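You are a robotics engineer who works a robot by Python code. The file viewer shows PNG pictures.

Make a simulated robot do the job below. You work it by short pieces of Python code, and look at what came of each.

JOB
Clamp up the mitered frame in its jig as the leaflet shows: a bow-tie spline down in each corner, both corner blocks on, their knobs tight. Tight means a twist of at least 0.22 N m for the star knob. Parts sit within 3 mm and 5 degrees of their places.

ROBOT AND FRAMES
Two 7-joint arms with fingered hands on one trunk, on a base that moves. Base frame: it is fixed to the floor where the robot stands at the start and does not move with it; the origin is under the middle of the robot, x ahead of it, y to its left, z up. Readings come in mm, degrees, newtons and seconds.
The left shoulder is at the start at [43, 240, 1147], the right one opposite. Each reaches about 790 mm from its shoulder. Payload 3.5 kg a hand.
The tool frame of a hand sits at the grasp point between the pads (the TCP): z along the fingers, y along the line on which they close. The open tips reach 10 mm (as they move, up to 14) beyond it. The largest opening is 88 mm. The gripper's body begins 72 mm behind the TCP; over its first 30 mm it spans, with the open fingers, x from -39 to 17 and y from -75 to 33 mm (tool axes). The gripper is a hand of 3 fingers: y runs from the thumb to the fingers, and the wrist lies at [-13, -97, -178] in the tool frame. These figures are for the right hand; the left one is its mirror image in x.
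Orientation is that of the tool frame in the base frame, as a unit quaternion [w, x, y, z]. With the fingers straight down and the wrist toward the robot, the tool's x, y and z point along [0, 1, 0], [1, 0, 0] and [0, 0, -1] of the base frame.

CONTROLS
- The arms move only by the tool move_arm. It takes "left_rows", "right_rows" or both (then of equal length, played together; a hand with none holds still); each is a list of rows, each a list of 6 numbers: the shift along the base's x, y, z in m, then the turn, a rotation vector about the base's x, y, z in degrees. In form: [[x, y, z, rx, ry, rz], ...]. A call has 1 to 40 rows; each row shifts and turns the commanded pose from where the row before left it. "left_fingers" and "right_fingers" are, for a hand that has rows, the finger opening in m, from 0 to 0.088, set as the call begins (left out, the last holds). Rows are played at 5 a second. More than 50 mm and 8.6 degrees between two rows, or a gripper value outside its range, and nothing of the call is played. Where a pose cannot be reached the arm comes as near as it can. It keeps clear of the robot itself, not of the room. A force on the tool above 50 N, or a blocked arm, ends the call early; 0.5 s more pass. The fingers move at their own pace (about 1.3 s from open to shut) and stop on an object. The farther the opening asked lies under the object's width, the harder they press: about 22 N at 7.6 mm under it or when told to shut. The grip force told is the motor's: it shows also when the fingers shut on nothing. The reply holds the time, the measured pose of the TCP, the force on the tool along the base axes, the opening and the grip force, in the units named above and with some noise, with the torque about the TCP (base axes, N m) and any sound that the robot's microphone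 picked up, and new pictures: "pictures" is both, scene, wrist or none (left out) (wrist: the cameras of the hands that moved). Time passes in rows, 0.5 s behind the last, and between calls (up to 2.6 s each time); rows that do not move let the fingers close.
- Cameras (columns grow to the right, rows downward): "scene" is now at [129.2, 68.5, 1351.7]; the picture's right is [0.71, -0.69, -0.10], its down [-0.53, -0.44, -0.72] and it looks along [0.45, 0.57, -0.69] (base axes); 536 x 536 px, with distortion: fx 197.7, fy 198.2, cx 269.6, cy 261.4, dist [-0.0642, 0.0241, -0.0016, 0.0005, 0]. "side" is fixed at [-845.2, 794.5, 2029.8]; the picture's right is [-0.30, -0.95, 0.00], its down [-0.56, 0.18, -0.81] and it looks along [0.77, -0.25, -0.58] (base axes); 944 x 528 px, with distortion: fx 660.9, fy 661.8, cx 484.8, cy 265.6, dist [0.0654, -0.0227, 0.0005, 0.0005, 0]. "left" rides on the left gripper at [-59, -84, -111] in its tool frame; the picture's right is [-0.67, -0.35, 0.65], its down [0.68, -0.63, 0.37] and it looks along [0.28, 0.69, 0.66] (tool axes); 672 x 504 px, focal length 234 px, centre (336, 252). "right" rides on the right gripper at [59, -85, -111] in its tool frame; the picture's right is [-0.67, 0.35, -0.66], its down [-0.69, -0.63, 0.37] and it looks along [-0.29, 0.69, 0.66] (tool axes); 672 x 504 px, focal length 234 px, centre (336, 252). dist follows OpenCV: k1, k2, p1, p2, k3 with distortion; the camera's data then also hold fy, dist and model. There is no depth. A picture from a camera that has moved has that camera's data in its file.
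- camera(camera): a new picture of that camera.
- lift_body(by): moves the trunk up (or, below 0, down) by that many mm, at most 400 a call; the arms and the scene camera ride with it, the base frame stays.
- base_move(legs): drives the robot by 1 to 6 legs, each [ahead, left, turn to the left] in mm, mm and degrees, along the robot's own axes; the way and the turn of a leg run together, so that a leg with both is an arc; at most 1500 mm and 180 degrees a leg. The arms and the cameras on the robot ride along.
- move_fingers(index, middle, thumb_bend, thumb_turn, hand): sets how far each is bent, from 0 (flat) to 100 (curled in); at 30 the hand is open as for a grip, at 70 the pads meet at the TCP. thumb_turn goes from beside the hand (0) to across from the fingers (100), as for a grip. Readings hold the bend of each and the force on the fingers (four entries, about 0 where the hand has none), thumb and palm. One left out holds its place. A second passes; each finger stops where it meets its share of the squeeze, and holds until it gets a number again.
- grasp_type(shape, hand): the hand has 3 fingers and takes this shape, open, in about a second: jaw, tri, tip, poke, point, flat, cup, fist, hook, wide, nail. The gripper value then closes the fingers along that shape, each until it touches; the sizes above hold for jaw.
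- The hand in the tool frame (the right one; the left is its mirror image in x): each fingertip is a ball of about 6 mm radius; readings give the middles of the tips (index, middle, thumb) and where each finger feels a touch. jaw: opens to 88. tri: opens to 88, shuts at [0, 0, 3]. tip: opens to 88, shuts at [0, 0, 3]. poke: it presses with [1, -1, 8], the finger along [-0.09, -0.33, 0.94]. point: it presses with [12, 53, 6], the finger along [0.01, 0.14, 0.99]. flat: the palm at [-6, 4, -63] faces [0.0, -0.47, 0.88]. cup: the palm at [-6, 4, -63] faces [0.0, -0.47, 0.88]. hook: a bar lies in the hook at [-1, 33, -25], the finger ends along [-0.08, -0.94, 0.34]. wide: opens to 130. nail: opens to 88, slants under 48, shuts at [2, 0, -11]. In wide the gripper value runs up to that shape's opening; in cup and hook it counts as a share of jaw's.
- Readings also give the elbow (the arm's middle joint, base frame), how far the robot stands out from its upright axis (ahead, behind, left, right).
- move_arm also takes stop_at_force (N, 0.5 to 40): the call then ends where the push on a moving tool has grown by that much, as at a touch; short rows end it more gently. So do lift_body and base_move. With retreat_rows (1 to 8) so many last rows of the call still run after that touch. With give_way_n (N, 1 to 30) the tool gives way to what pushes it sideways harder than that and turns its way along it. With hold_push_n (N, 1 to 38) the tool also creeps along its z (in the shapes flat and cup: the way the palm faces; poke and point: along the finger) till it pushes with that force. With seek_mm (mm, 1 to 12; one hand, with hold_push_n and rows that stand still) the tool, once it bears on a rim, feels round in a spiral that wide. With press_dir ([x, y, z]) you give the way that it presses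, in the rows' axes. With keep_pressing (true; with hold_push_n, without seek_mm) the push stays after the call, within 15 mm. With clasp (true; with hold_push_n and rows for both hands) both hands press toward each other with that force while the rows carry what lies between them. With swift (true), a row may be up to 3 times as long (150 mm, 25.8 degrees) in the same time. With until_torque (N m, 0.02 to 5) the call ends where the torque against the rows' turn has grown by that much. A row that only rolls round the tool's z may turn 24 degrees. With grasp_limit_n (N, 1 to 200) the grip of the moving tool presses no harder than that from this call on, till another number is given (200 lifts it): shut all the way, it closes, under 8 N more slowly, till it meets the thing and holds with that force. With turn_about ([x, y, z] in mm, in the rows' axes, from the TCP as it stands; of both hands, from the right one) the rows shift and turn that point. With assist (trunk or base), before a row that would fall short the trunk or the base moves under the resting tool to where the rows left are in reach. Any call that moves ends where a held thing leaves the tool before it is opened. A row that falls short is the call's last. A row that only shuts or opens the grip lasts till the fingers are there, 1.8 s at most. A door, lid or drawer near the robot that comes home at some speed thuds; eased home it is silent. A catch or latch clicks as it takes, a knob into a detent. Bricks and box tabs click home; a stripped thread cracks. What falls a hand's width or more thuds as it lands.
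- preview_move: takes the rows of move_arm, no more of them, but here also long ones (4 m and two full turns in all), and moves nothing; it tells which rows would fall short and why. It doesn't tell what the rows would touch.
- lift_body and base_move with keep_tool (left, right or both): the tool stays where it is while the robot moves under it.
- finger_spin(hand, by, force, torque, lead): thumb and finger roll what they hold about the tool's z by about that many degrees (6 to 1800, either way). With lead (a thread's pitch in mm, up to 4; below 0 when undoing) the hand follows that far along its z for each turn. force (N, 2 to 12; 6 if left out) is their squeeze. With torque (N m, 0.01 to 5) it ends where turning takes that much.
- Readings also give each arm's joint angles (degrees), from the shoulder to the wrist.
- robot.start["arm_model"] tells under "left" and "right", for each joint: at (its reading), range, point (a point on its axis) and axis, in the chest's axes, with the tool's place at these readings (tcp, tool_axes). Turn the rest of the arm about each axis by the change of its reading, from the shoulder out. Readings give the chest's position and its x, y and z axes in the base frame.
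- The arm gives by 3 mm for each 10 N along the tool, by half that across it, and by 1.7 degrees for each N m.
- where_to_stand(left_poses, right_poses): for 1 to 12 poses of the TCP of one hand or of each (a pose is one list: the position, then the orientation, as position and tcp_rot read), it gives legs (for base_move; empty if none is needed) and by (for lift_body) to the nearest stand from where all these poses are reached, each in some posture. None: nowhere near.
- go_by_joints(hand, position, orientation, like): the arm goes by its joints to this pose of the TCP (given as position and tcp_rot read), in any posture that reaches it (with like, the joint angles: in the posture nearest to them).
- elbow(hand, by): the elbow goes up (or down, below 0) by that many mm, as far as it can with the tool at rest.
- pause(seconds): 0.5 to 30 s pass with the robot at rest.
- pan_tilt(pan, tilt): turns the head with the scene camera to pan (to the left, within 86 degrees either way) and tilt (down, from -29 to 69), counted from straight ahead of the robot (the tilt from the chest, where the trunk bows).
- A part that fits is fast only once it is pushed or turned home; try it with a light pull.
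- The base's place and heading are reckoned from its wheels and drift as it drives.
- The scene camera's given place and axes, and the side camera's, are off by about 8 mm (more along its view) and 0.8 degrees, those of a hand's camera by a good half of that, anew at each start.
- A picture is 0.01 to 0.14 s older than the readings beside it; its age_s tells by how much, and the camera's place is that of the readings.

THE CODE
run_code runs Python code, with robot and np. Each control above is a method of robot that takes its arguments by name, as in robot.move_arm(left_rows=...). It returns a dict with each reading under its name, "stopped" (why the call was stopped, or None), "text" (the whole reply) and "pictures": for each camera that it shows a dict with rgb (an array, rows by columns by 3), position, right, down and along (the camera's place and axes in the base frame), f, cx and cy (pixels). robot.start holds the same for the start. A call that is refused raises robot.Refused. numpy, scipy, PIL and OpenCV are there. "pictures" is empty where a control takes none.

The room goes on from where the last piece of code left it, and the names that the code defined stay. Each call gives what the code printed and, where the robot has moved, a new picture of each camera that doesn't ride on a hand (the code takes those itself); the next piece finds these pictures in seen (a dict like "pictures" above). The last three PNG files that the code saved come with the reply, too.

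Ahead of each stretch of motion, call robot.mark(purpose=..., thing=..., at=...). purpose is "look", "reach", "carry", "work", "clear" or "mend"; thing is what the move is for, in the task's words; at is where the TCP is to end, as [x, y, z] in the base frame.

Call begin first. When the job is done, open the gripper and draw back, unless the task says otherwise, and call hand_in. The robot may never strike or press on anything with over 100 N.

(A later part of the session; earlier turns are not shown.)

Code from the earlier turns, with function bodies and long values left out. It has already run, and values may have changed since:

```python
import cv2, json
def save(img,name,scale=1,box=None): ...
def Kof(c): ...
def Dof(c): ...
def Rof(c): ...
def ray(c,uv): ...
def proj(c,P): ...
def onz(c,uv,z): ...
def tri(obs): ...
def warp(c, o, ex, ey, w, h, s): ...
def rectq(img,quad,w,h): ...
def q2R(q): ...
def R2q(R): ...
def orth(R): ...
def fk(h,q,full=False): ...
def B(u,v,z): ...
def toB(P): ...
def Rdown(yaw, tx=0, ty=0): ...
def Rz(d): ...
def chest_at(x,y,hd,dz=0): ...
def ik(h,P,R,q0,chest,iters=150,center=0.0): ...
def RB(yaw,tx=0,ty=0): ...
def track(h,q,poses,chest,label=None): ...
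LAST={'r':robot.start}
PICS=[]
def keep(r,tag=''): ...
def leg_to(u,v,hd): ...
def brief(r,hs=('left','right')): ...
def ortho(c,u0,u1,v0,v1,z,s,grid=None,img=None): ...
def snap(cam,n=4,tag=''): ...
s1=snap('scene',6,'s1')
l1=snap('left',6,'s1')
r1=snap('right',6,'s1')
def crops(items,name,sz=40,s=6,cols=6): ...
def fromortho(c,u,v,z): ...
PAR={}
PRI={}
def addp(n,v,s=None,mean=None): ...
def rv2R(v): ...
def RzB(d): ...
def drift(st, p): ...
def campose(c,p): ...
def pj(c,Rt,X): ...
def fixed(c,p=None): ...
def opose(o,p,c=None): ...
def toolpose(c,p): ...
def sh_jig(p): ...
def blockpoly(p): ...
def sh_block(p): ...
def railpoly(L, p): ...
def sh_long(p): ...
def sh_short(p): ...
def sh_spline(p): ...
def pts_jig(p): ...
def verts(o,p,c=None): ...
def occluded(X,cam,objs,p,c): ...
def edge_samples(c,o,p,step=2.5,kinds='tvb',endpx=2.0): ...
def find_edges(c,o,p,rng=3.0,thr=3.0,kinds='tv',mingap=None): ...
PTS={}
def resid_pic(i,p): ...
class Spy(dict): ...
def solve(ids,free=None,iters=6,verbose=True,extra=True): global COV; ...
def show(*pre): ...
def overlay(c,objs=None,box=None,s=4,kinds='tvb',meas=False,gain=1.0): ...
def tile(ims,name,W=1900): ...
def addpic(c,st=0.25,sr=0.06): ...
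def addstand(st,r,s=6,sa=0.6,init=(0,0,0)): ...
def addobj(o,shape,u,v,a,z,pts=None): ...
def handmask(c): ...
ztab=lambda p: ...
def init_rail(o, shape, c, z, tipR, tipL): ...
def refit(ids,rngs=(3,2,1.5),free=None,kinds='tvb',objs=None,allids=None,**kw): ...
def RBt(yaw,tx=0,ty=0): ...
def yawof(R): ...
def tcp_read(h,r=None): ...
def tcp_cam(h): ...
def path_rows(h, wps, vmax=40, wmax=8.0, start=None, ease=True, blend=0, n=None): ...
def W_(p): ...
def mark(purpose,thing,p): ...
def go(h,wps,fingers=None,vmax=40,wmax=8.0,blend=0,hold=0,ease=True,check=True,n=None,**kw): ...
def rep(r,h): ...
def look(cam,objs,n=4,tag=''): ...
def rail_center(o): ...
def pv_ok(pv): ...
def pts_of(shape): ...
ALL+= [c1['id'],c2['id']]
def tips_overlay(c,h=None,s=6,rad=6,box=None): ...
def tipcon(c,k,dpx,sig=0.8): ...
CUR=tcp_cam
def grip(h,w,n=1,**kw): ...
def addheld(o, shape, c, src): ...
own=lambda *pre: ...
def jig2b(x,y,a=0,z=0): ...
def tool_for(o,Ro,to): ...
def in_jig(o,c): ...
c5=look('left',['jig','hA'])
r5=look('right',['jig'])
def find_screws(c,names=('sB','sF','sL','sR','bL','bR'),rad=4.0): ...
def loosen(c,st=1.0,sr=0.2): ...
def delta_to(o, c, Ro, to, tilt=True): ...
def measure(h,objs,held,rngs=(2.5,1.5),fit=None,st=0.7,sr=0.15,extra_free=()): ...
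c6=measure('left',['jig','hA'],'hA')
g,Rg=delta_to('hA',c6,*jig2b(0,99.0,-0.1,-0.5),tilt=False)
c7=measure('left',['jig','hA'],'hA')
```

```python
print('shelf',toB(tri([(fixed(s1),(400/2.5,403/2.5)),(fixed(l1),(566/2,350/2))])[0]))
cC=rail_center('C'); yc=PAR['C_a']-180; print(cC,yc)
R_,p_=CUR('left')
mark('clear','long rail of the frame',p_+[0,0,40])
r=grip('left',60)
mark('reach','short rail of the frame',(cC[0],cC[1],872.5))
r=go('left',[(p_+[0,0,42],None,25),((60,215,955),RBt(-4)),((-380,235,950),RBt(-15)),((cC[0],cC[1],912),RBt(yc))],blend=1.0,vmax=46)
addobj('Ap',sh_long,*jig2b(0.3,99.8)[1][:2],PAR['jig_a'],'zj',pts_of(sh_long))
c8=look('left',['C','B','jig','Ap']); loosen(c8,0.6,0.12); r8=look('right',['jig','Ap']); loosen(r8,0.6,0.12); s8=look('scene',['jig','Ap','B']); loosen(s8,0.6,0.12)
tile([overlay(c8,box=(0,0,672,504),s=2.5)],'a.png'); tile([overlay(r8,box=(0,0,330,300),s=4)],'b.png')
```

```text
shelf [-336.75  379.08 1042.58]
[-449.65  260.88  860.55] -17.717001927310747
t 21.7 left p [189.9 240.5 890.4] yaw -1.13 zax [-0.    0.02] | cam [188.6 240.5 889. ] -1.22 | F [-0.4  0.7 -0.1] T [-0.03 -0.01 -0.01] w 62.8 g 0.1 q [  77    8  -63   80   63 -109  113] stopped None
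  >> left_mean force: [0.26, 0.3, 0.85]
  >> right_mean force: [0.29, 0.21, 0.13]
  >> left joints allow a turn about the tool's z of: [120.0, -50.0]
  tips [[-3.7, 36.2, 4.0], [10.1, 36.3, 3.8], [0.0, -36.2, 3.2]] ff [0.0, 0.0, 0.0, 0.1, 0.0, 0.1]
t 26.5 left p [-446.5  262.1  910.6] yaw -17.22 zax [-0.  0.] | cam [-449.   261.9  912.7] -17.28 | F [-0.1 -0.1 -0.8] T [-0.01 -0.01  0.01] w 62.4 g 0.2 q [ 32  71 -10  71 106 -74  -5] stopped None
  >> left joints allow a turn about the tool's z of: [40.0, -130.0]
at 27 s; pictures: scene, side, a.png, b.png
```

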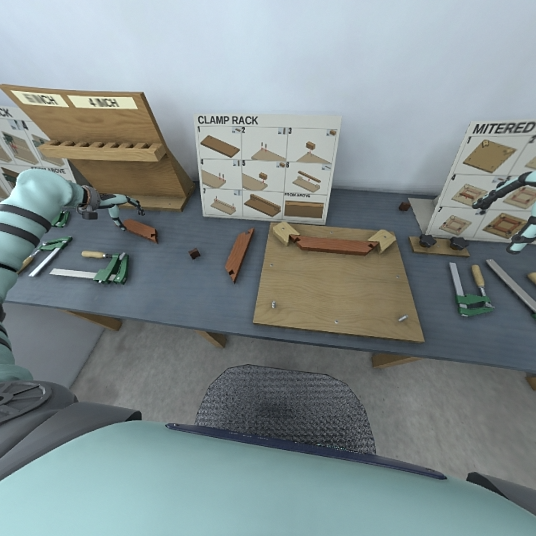

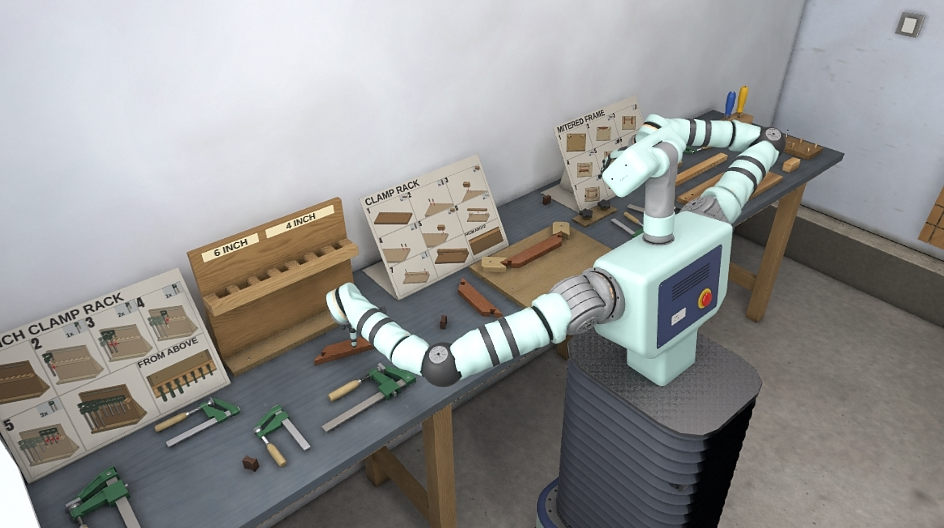

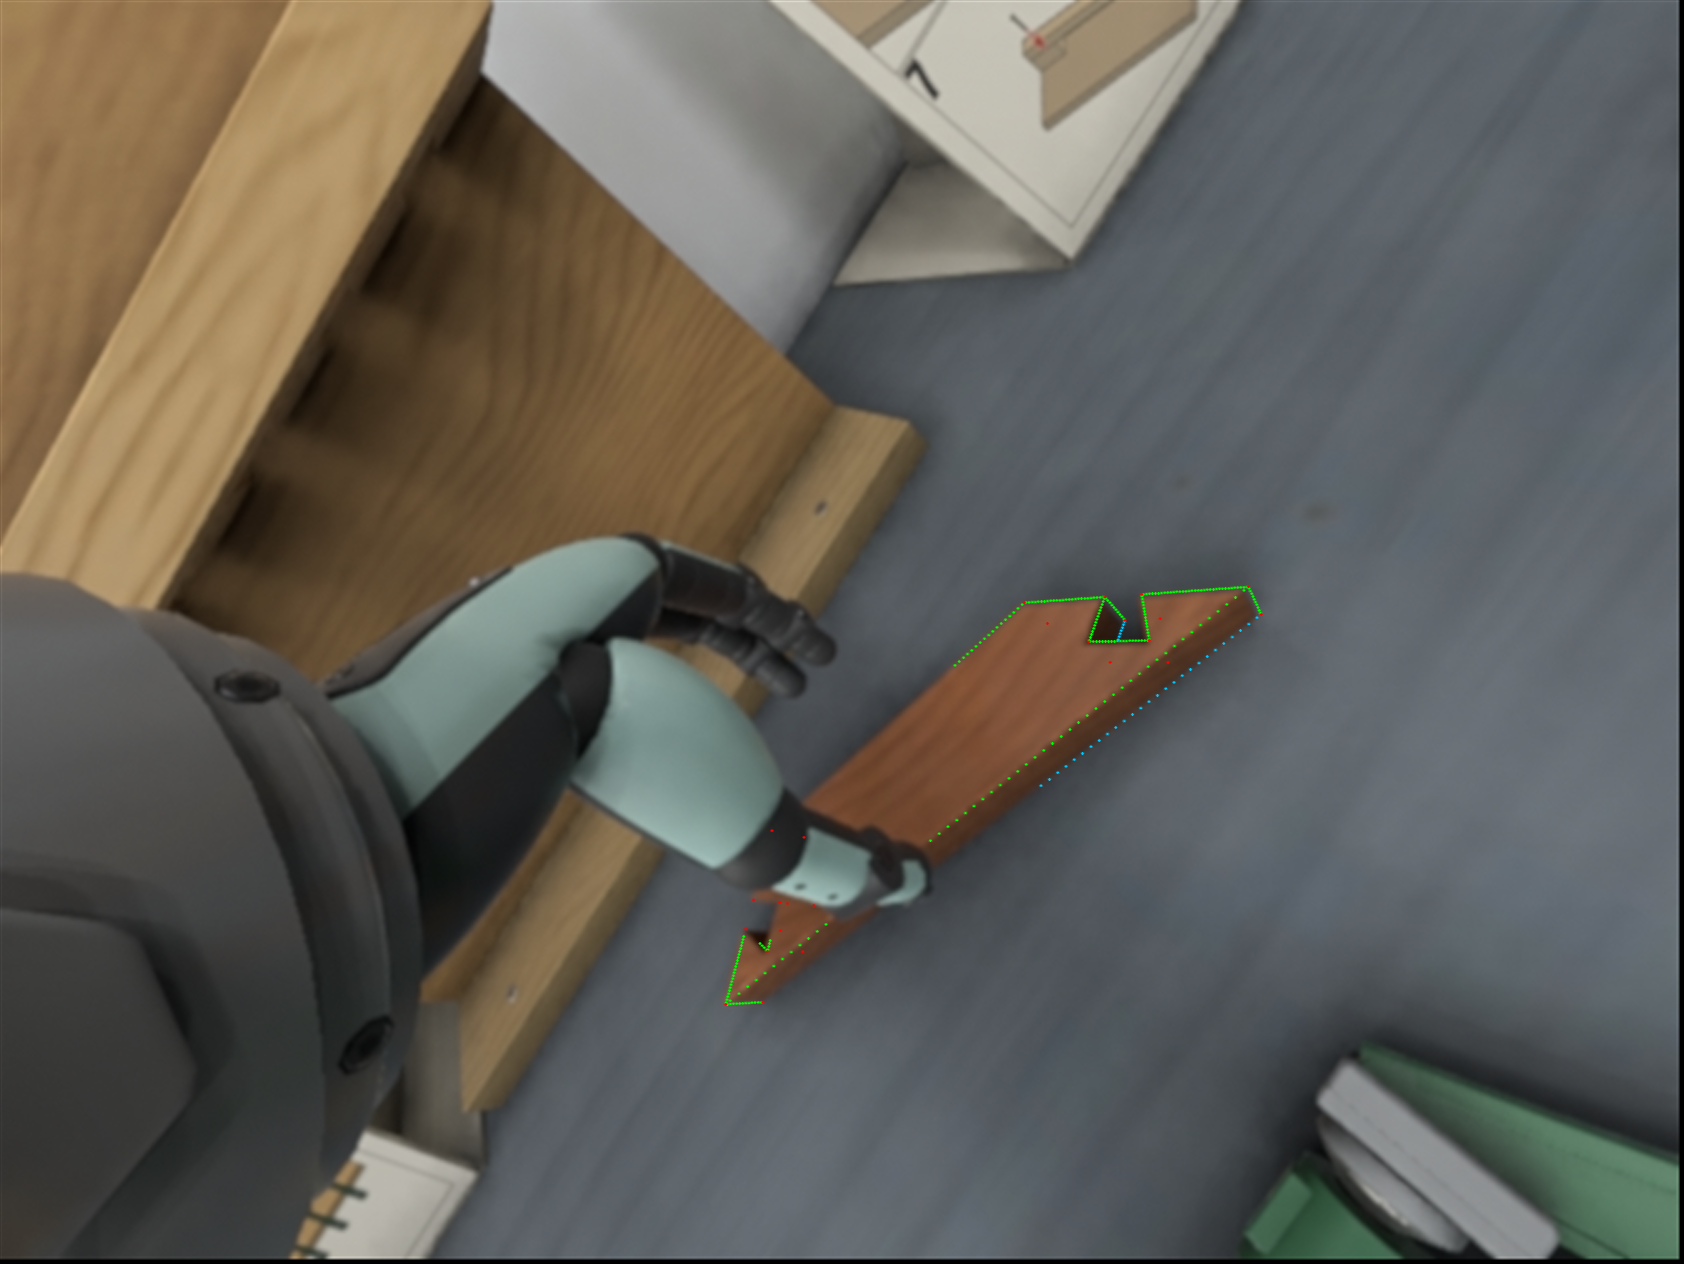

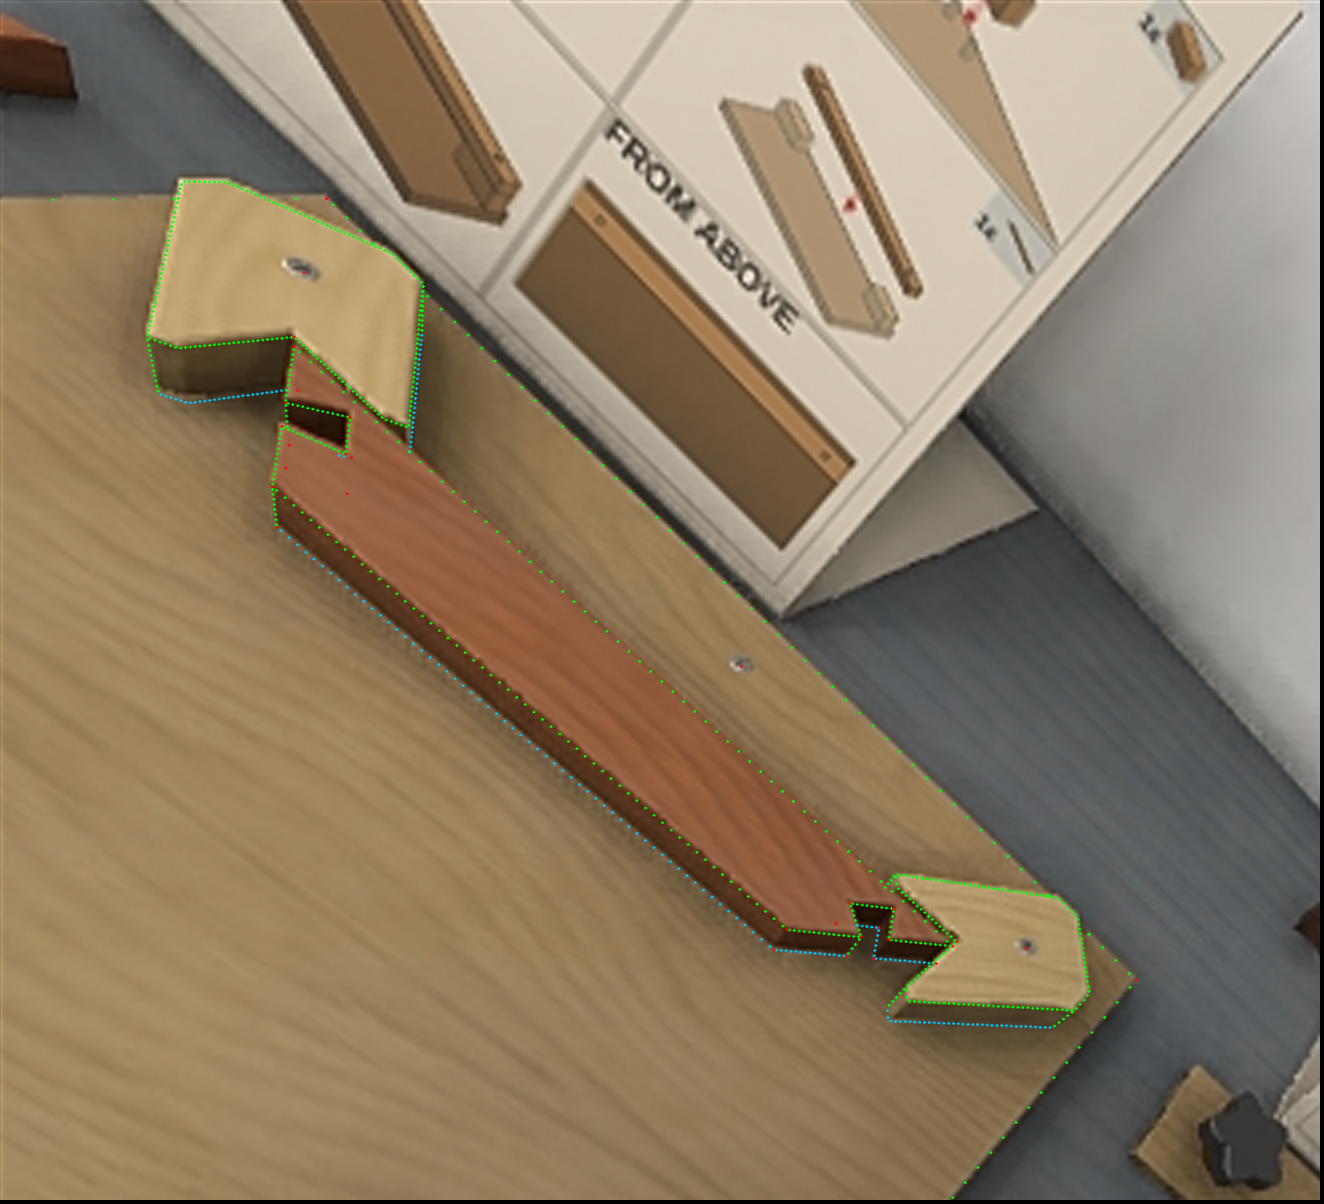

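```python
for i in ALL: loosen(PICS[i],0.7,0.1)
c8['fit']=['C']; PTS[r8['id']]={'jig':find_screws(r8)}; PTS[s8['id']]={'jig':find_screws(s8)}
PRI['rT']=(17,2)
ALL+=[c8['id'],r8['id'],s8['id']]; refit([c8['id'],r8['id'],s8['id']],(2,1.5),allids=ALL)
show('left','right','j','a','b','t','z','rL','rS','rW','rT','sl','C_'); print(in_jig('Ap',r8))
cC=rail_center('C'); yc=PAR['C_a']-180
def corr(c):
    # what the picture says the true tool position is, less what the readings say
    n='p%d_'%c['id']; return np.array([PAR[n+'tx'],PAR[n+'ty'],PAR[n+'tz']])
def goal(c,p,R):
    Rt,tt=toolpose(c,PAR); R0_,p0=CUR(c['cam']); return p0+(np.array(p)-tt),R@Rt.T@R0_
g,Rg=goal(c8,(cC[0],cC[1],873),RBt(yc))
r=go('left',[(g,Rg)],vmax=16)
r=grip('left',0)
c9=look('left',['hC']); addheld('hC',sh_short,c9,'C'); refit([c9['id']],(4,2,1.5),free=own('hC_'),extra=False); show('hC')
tile([overlay(c9,['hC'],s=3.5)],'a.png')
```

```text
rms {0: (331, 0.11), 1: (112, 0.13), 2: (478, 0.15), 8: (304, 0.11), 9: (445, 0.18), 10: (295, 0.12), 11: (633, 0.13), 12: (622, 0.16), 15: (488, 0.17), 17: (433, 0.2), 21: (157, 0.16), 22: (500, 0.12), 23: (273, 0.13)}
left_tx 4.17(0.34)  left_ty -2.19(0.34)  left_tz -10.63(0.63)  left_rx 0.27(0.06)  left_ry 0.17(0.06)  left_rz -0.29(0.06)
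right_tx -2.54(0.58)  right_ty -0.12(0.50)  right_tz -6.76(1.01)  right_rx 0.56(0.10)  right_ry 0.73(0.11)  right_rz 0.04(0.08)
jW 390.01(0.30)  jD 329.91(0.28)  jT 15.98(0.16)  jI 24.64(0.18)  jig_u 187.42(0.43)  jig_v 159.65(0.65)  jig_a -0.22(0.07)
aX 130.33(0.15)  aY 100.50(0.18)
bH 19.73(0.13)  bW 51.88(0.15)  bN 20.50(0.25)  bL 53.69(0.21)  bC 8.05(0.28)  bS 28.08(0.26)
tX 150.35(0.42)  tY 120.16(0.42)  tH 28.07(0.95)
zj 876.91(0.59)
rL 260.20(0.31)
rS 200.08(0.34)
rW 40.13(0.08)
rT 16.73(0.12)
slP 28.22(0.09)  slA 9.59(0.23)  slB 15.31(0.28)  slD 13.19(0.10)
C_u -456.39(0.46)  C_v 241.63(0.58)  C_a 162.28(0.12)
pos [ -0.06 100.21   0.  ] yaw -0.09 tilt [0. 0.]
t 27.7 left p [-450.2  261.3  871.2] yaw -17.62 zax [0. 0.] | cam [-451.2  261.3  872.7] -17.78 | F [ 0.1 -0.   0.6] T [0.02 0.04 0.01] w 62.4 g 0.1 q [ 30  68 -10  68 104 -70 -11] stopped None
  >> left joints allow a turn about the tool's z of: [40.0, -150.0]
t 29.2 left p [-450.2  261.4  871.6] yaw -17.62 zax [0. 0.] | cam [-451.2  261.5  873.1] -17.74 | F [ 0.4 -0.1 -0.7] T [-0.01 -0.02  0.04] w 35.7 g 16.0 q [ 30  68 -10  68 104 -70 -11] stopped None
  >> left_mean force: [0.01, 0.08, -0.26]
  >> left_touch: [[-5.1, 15.4, 3.6], -, [-0.4, -25.3, 3.5]]
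  >> right_mean force: [0.13, 0.0, -0.04]
  >> left joints allow a turn about the tool's z of: [40.0, -150.0]
  tips [[-4.9, 20.2, 3.7], [9.9, 20.8, 2.8], [-0.6, -31.0, 3.7]] ff [1.1, 0.1, 0.0, 0.0, 1.2, 0.1]
rms {24: (36, 0.19)}
hC_u -1.92(0.33)  hC_v -18.52(0.60)  hC_z 16.16(0.72)  hC_a -1.35(0.40)  hC_rx -0.20(1.07)  hC_ry 1.09(0.63)
at 29 s; pictures: scene, side, a.png
```

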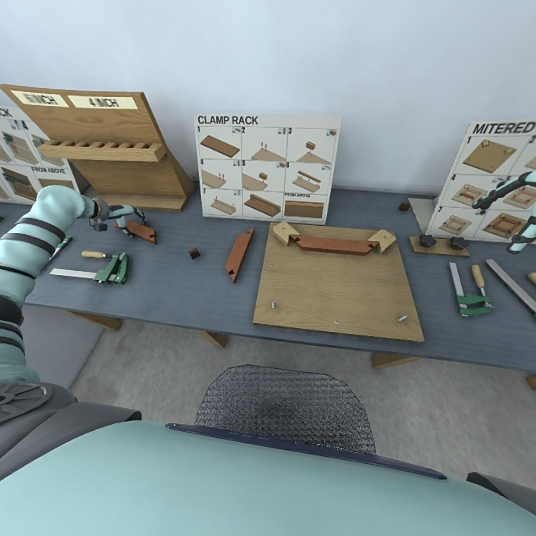

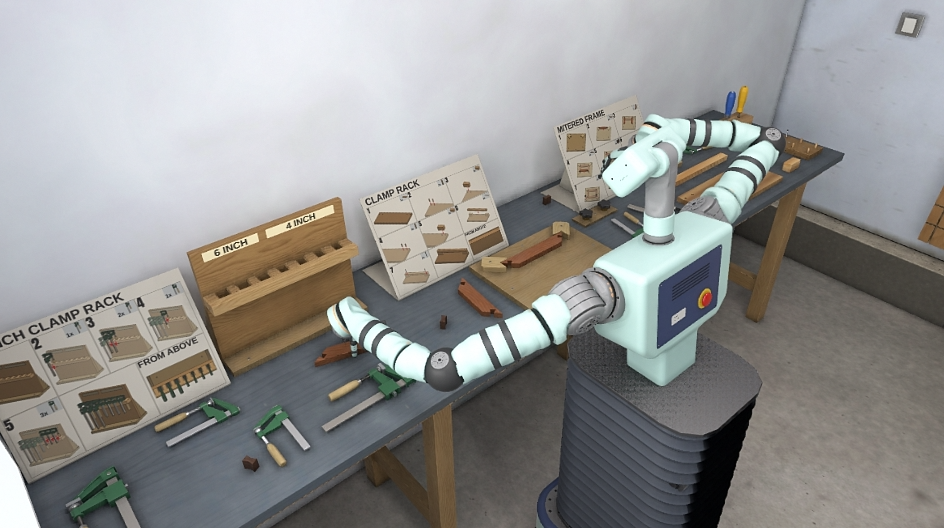

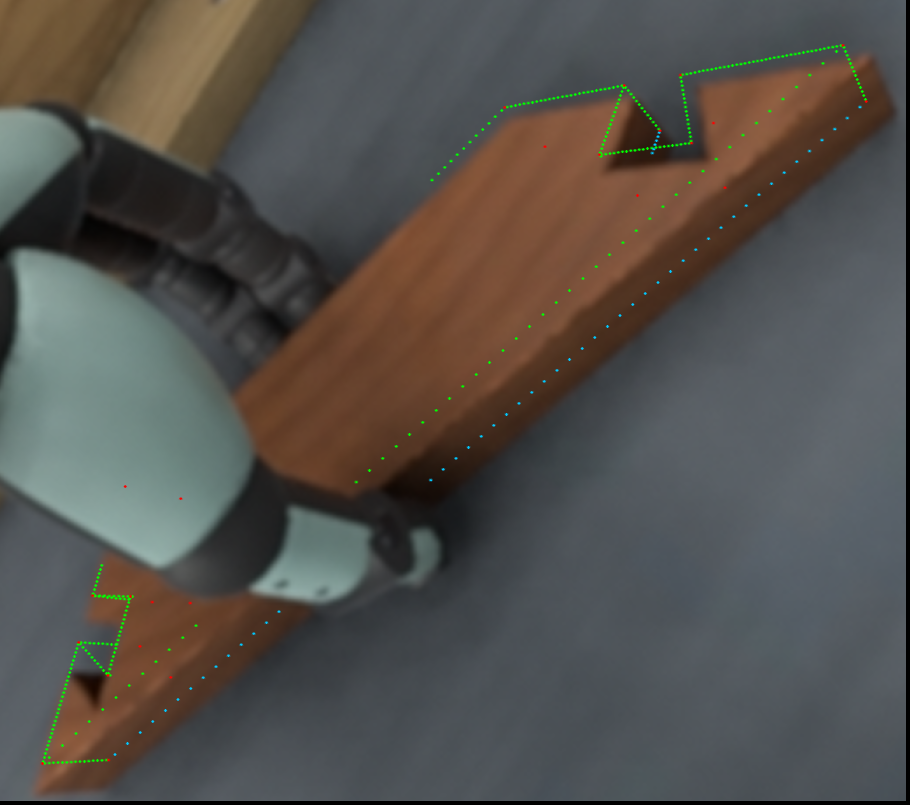

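```python
r=robot.pause(seconds=0.5); keep(r); rep(r,'left'); print(r['left_fingertips'],r['left_finger forces'])
def held_from_touch(o,r,h,flip):
    t=r[h+'_touch']; print(t)
c9=look('left',['hC']); addheld('hC',sh_short,c9,'C'); PAR['hC_v']=-25; PRI['hC_v']=(-25,5)
refit([c9['id']],(6,4,2,1.5),free=own('hC_'),extra=False); show('hC')
tile([overlay(c9,['hC'],s=3.5)],'a.png')
```

```text
t 29.7 left p [-450.4  261.3  871.4] yaw -17.62 zax [0. 0.] | cam [-451.3  261.5  872.8] -17.75 | F [-0.   1.2 -0.4] T [0.   0.03 0.  ] w 30.3 g 22.0 q [ 30  68 -10  68 104 -70 -11] stopped None
  >> left_mean force: [-0.48, -0.39, -0.15]
  >> left_touch: [[-5.3, 16.1, 4.1], [8.7, 16.8, 2.7], [-0.2, -24.4, 3.3]]
  >> right_mean force: [-0.04, -0.08, -0.21]
[[-5.1, 19.4, 3.8], [9.4, 20.2, 3.3], [0.2, -27.2, 3.5]] [13.6, 7.6, 0.0, 0.0, 21.4, 0.0]
rms {25: (193, 0.16)}
hC_u -1.53(0.12)  hC_v -24.19(0.21)  hC_z 12.02(0.26)  hC_a -1.00(0.15)  hC_rx 0.03(0.31)  hC_ry 0.17(0.22)
at 30 s; pictures: scene, side, a.png
```

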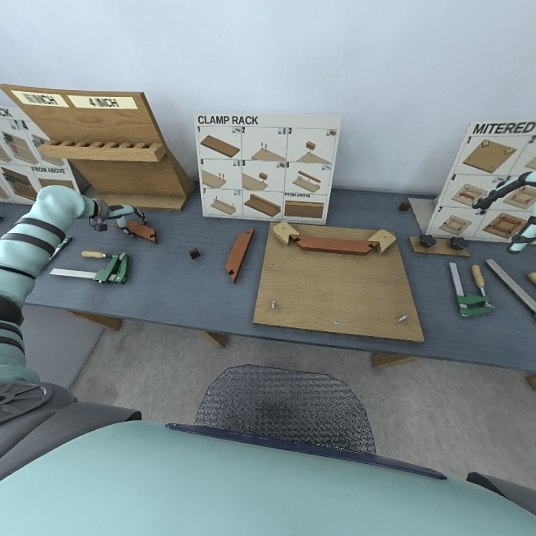

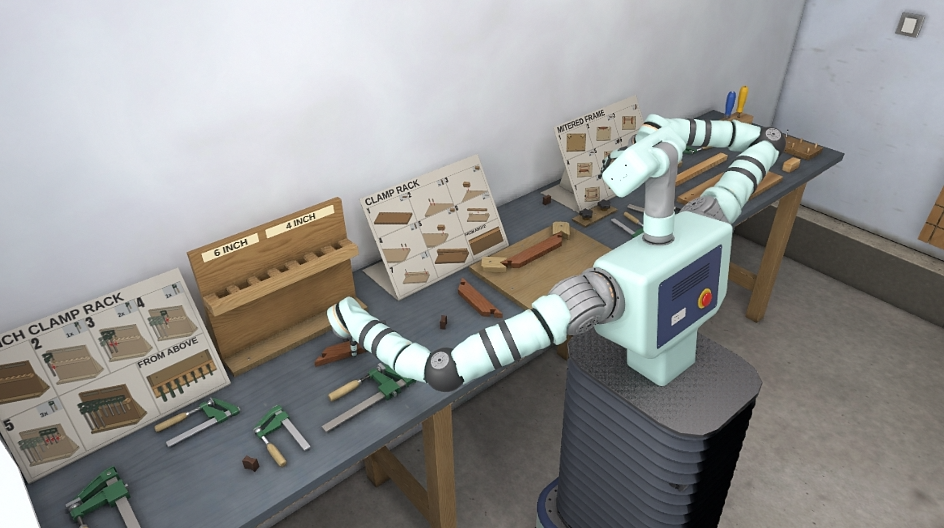

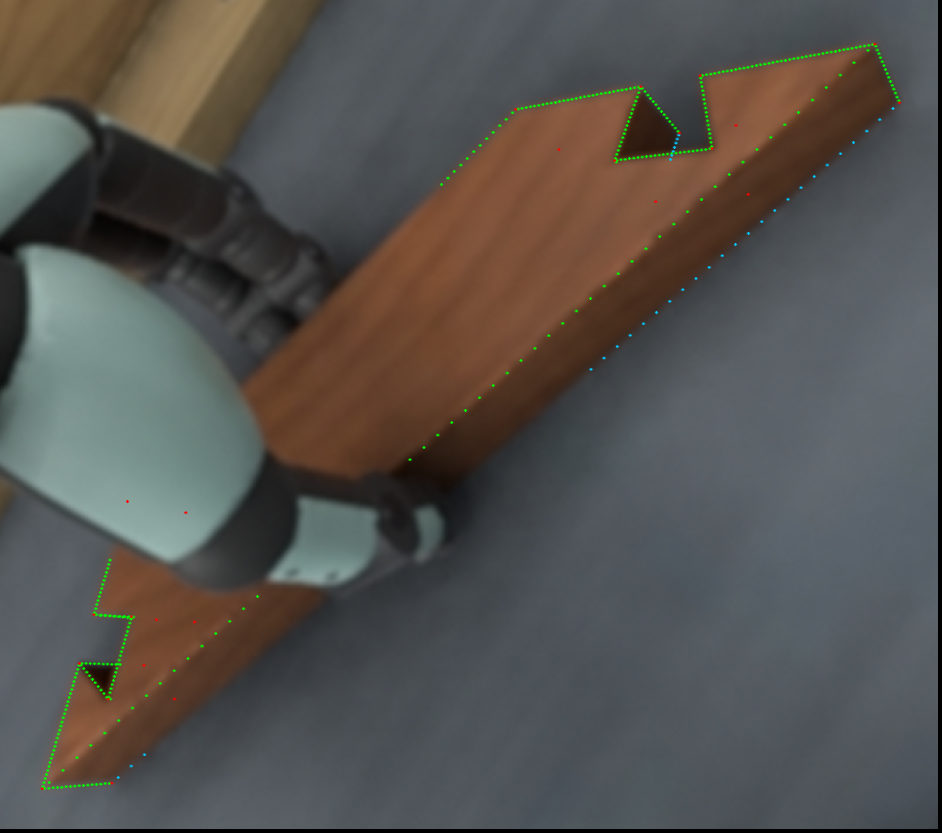

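```python
pT,RT=tool_for('hC',*jig2b(-129,-3,90,0)); print(pT,yawof(RT))
R_,p_=CUR('left')
mark('carry','short rail of the frame',pT)
r=go('left',[(p_+[0,-3,40],None,25),((-380,235,942),RBt(-28)),((20,165,942),RBt(-84)),(pT+[0,0,25],RT)],blend=1.0,vmax=44)
c10=measure('left',['jig','Ap','hC'],'hC',rngs=(4,2))
tile([overlay(c10,box=(0,0,672,504),s=2.5)],'a.png')
```

```text
[ 82.62 158.2  888.94] -91.21282466931596
t 34.0 left p [ 83.9 155.1 911.4] yaw -91.29 zax [-0.01 -0.  ] | cam [ 84.  155.9 912.9] -91.28 | F [ 0.4  0.  -0.1] T [ 0.    0.03 -0.01] w 28.1 g 21.6 q [ 60  32 -44 103 104 -91   4] stopped None
  >> left_touch: [[-4.0, 16.1, 3.2], [10.3, 16.5, 3.1], [1.0, -22.9, 3.0]]
  >> left joints allow a turn about the tool's z of: [90.0, -110.0]
rms {26: (492, 0.22)}
rms {26: (466, 0.2)}
hC_u -0.12(0.11)  hC_v -24.24(0.20)  hC_z 11.80(0.25)  hC_a -0.57(0.14)  hC_rx 0.69(0.28)  hC_ry 0.14(0.21)
p26_tx 0.63(0.16)  p26_ty 0.62(0.26)  p26_tz -0.71(0.13)  p26_rx -0.06(0.05)  p26_ry -0.03(0.03)  p26_rz -0.02(0.04)
  in jig: pos [-127.02   -3.36   23.56] yaw 89.48 tilt [ 1.02 -0.09]
at 34 s; pictures: scene, side, a.png
```

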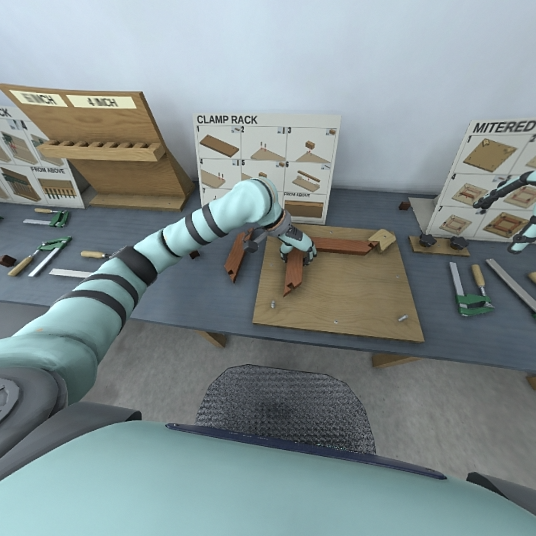

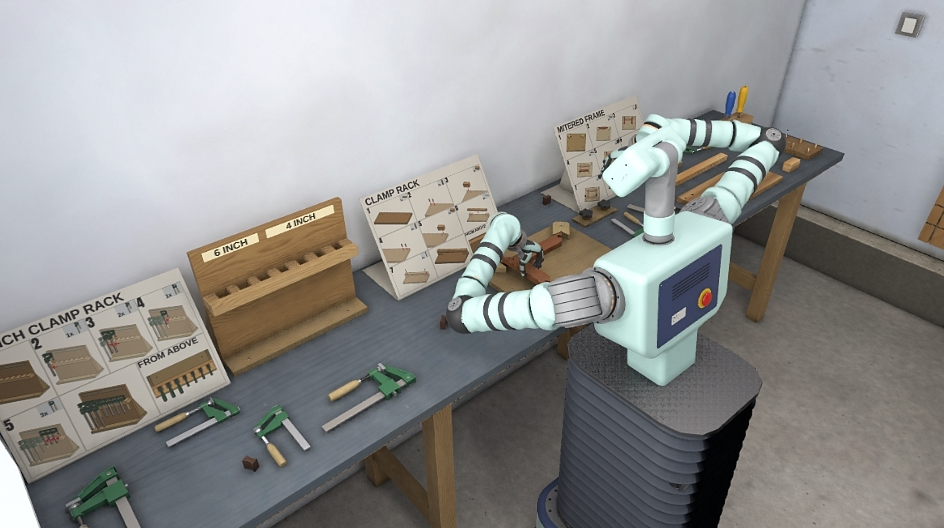

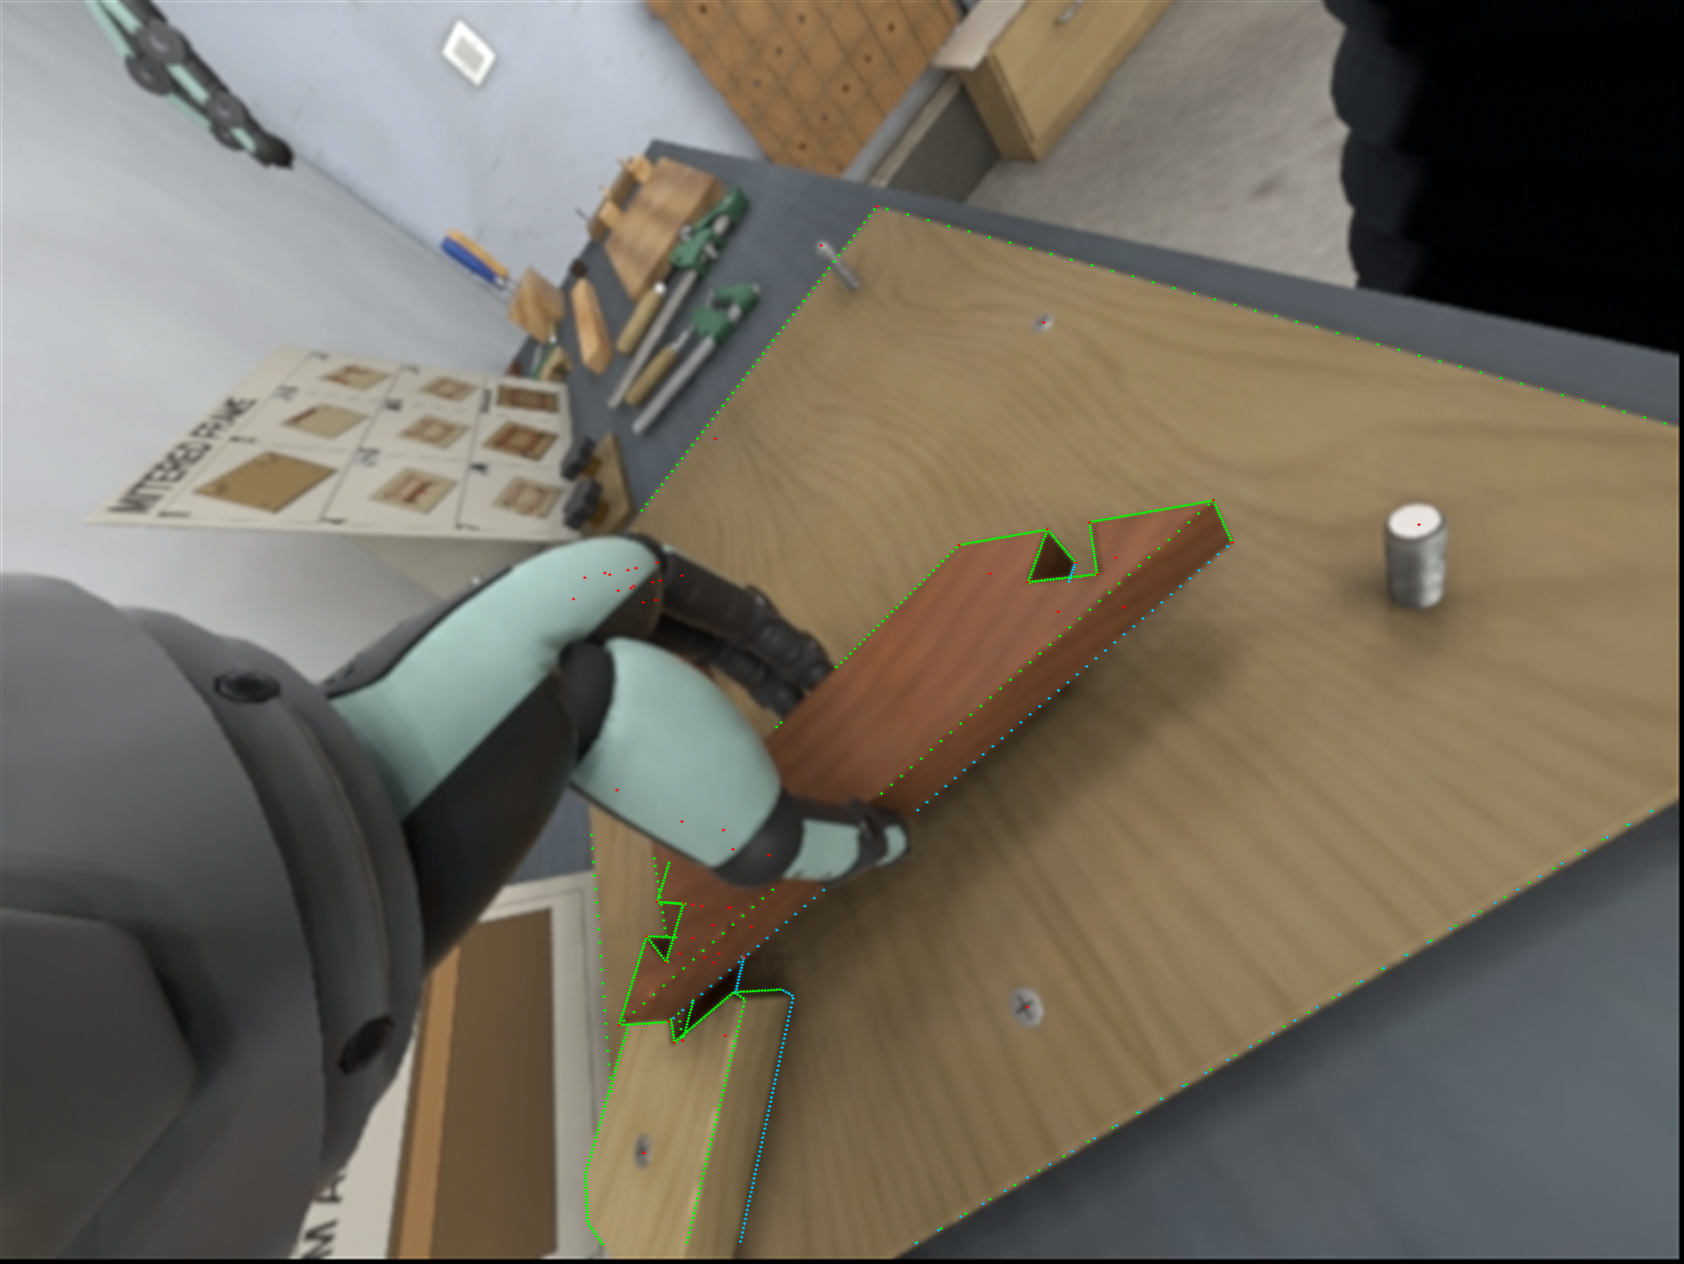

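```python
PTS[c10['id']]['jig']['tL']=np.array([1416.5,521])/2.5
g1,Rg=delta_to('hC',c10,*jig2b(-129,-3.5,90,20.5)); g2,_=delta_to('hC',c10,*jig2b(-129,-3.0,90,1.2))
r=go('left',[(g1,Rg,3),(g2,None,6)],stop_at_force=4,ease=False)
c11=measure('left',['jig','Ap','hC'],'hC'); r11=look('right',['jig','Ap'])
tile([overlay(c11,box=(200,320,330,460),s=6),overlay(r11,box=(0,30,180,200),s=5)],'a.png')
```

```text
t 35.4 left p [ 81.3 156.5 892.1] yaw -90.70 zax [ 0.01 -0.01] | cam [ 80.8 158.2 892.3] -90.93 | F [ 0.   0.8 -1. ] T [ 0.01 -0.   -0.03] w 28.1 g 21.9 q [ 57  32 -44 102 102 -89   0] stopped None
  >> left_touch: [[-4.1, 15.9, 3.2], [9.7, 15.6, 2.6], [1.6, -24.3, 2.7]]
  >> left joints allow a turn about the tool's z of: [110.0, -100.0]
rms {27: (513, 0.23)}
rms {27: (500, 0.23)}
rms {27: (499, 0.24)}
hC_u 0.28(0.11)  hC_v -24.36(0.20)  hC_z 11.67(0.26)  hC_a -0.07(0.15)  hC_rx 0.71(0.28)  hC_ry 0.34(0.22)
p27_tx 0.04(0.15)  p27_ty 0.05(0.26)  p27_tz 0.12(0.11)  p27_rx -0.14(0.05)  p27_ry 0.04(0.03)  p27_rz 0.03(0.04)
  in jig: pos [-130.93   -1.57    3.36] yaw 89.38 tilt [0.03 0.24]
at 35 s; pictures: scene, side, a.png
```

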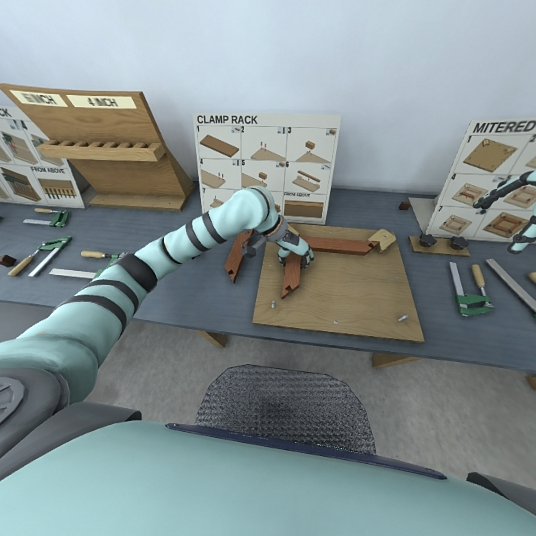

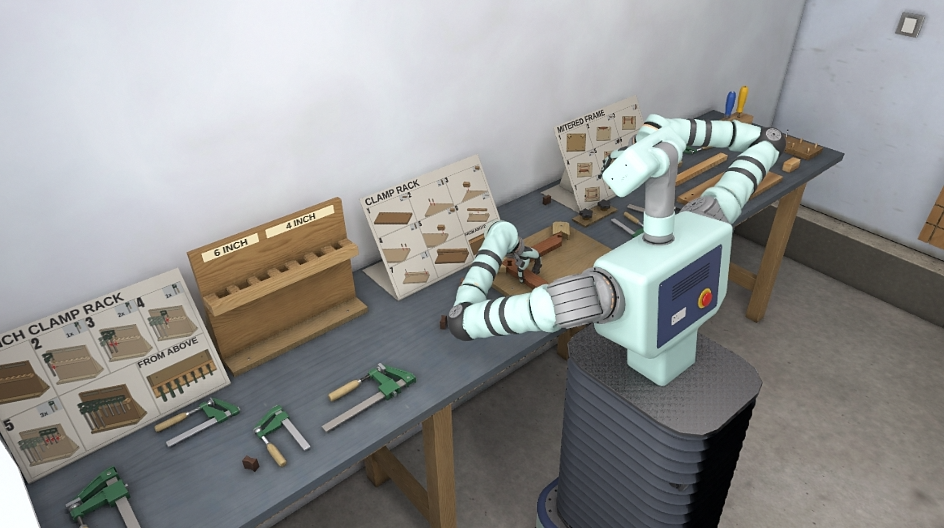

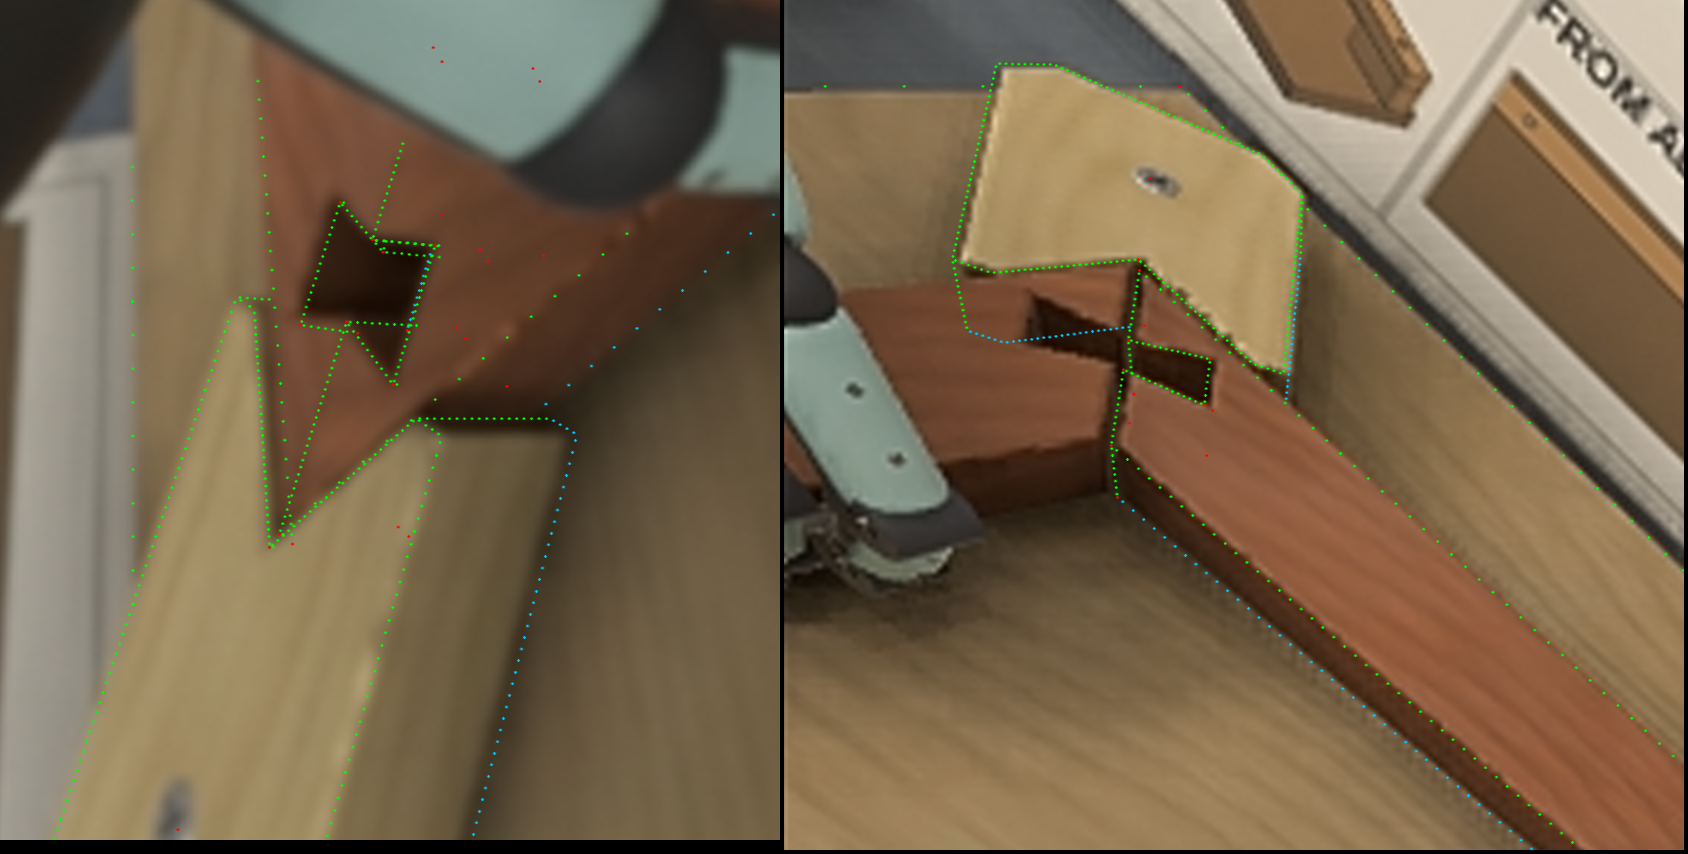

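```python
g,Rg=delta_to('hC',c11,*jig2b(-130.1,0.1,89.8,0.3),tilt=False)
r=go('left',[(g,Rg)],n=2,hold=1,stop_at_force=4)
c12=measure('left',['jig','Ap','hC'],'hC'); r12=look('right',['jig','Ap'])
tile([overlay(c12,box=(200,320,330,460),s=6),overlay(r12,['Ap'],box=(0,30,180,200),s=5,kinds='v')],'a.png')
```

```text
t 36.1 left p [ 81.5 159.7 889.1] yaw -90.23 zax [ 0.01 -0.01] | cam [ 79.9 159.7 889.9] -90.46 | F [-0.1 -0.3  2.6] T [0.01 0.02 0.  ] w 28.1 g 22.1 q [ 57  32 -44 102 102 -88   0] stopped None
  >> left_touch: [[-4.0, 15.5, 2.9], [10.3, 16.3, 3.7], [1.0, -23.4, 2.3]]
  >> left joints allow a turn about the tool's z of: [110.0, -100.0]
rms {29: (533, 0.3)}
rms {29: (488, 0.28)}
rms {29: (493, 0.28)}
hC_u 0.32(0.12)  hC_v -24.39(0.21)  hC_z 11.30(0.26)  hC_a 0.30(0.16)  hC_rx 1.16(0.28)  hC_ry 0.18(0.22)
p29_tx 1.27(0.15)  p29_ty 0.48(0.25)  p29_tz 0.12(0.11)  p29_rx -0.12(0.05)  p29_ry -0.09(0.03)  p29_rz -0.17(0.04)
  in jig: pos [-130.18    0.04    1.51] yaw 89.29 tilt [0.51 0.38]
at 36 s; pictures: scene, side, a.png
```

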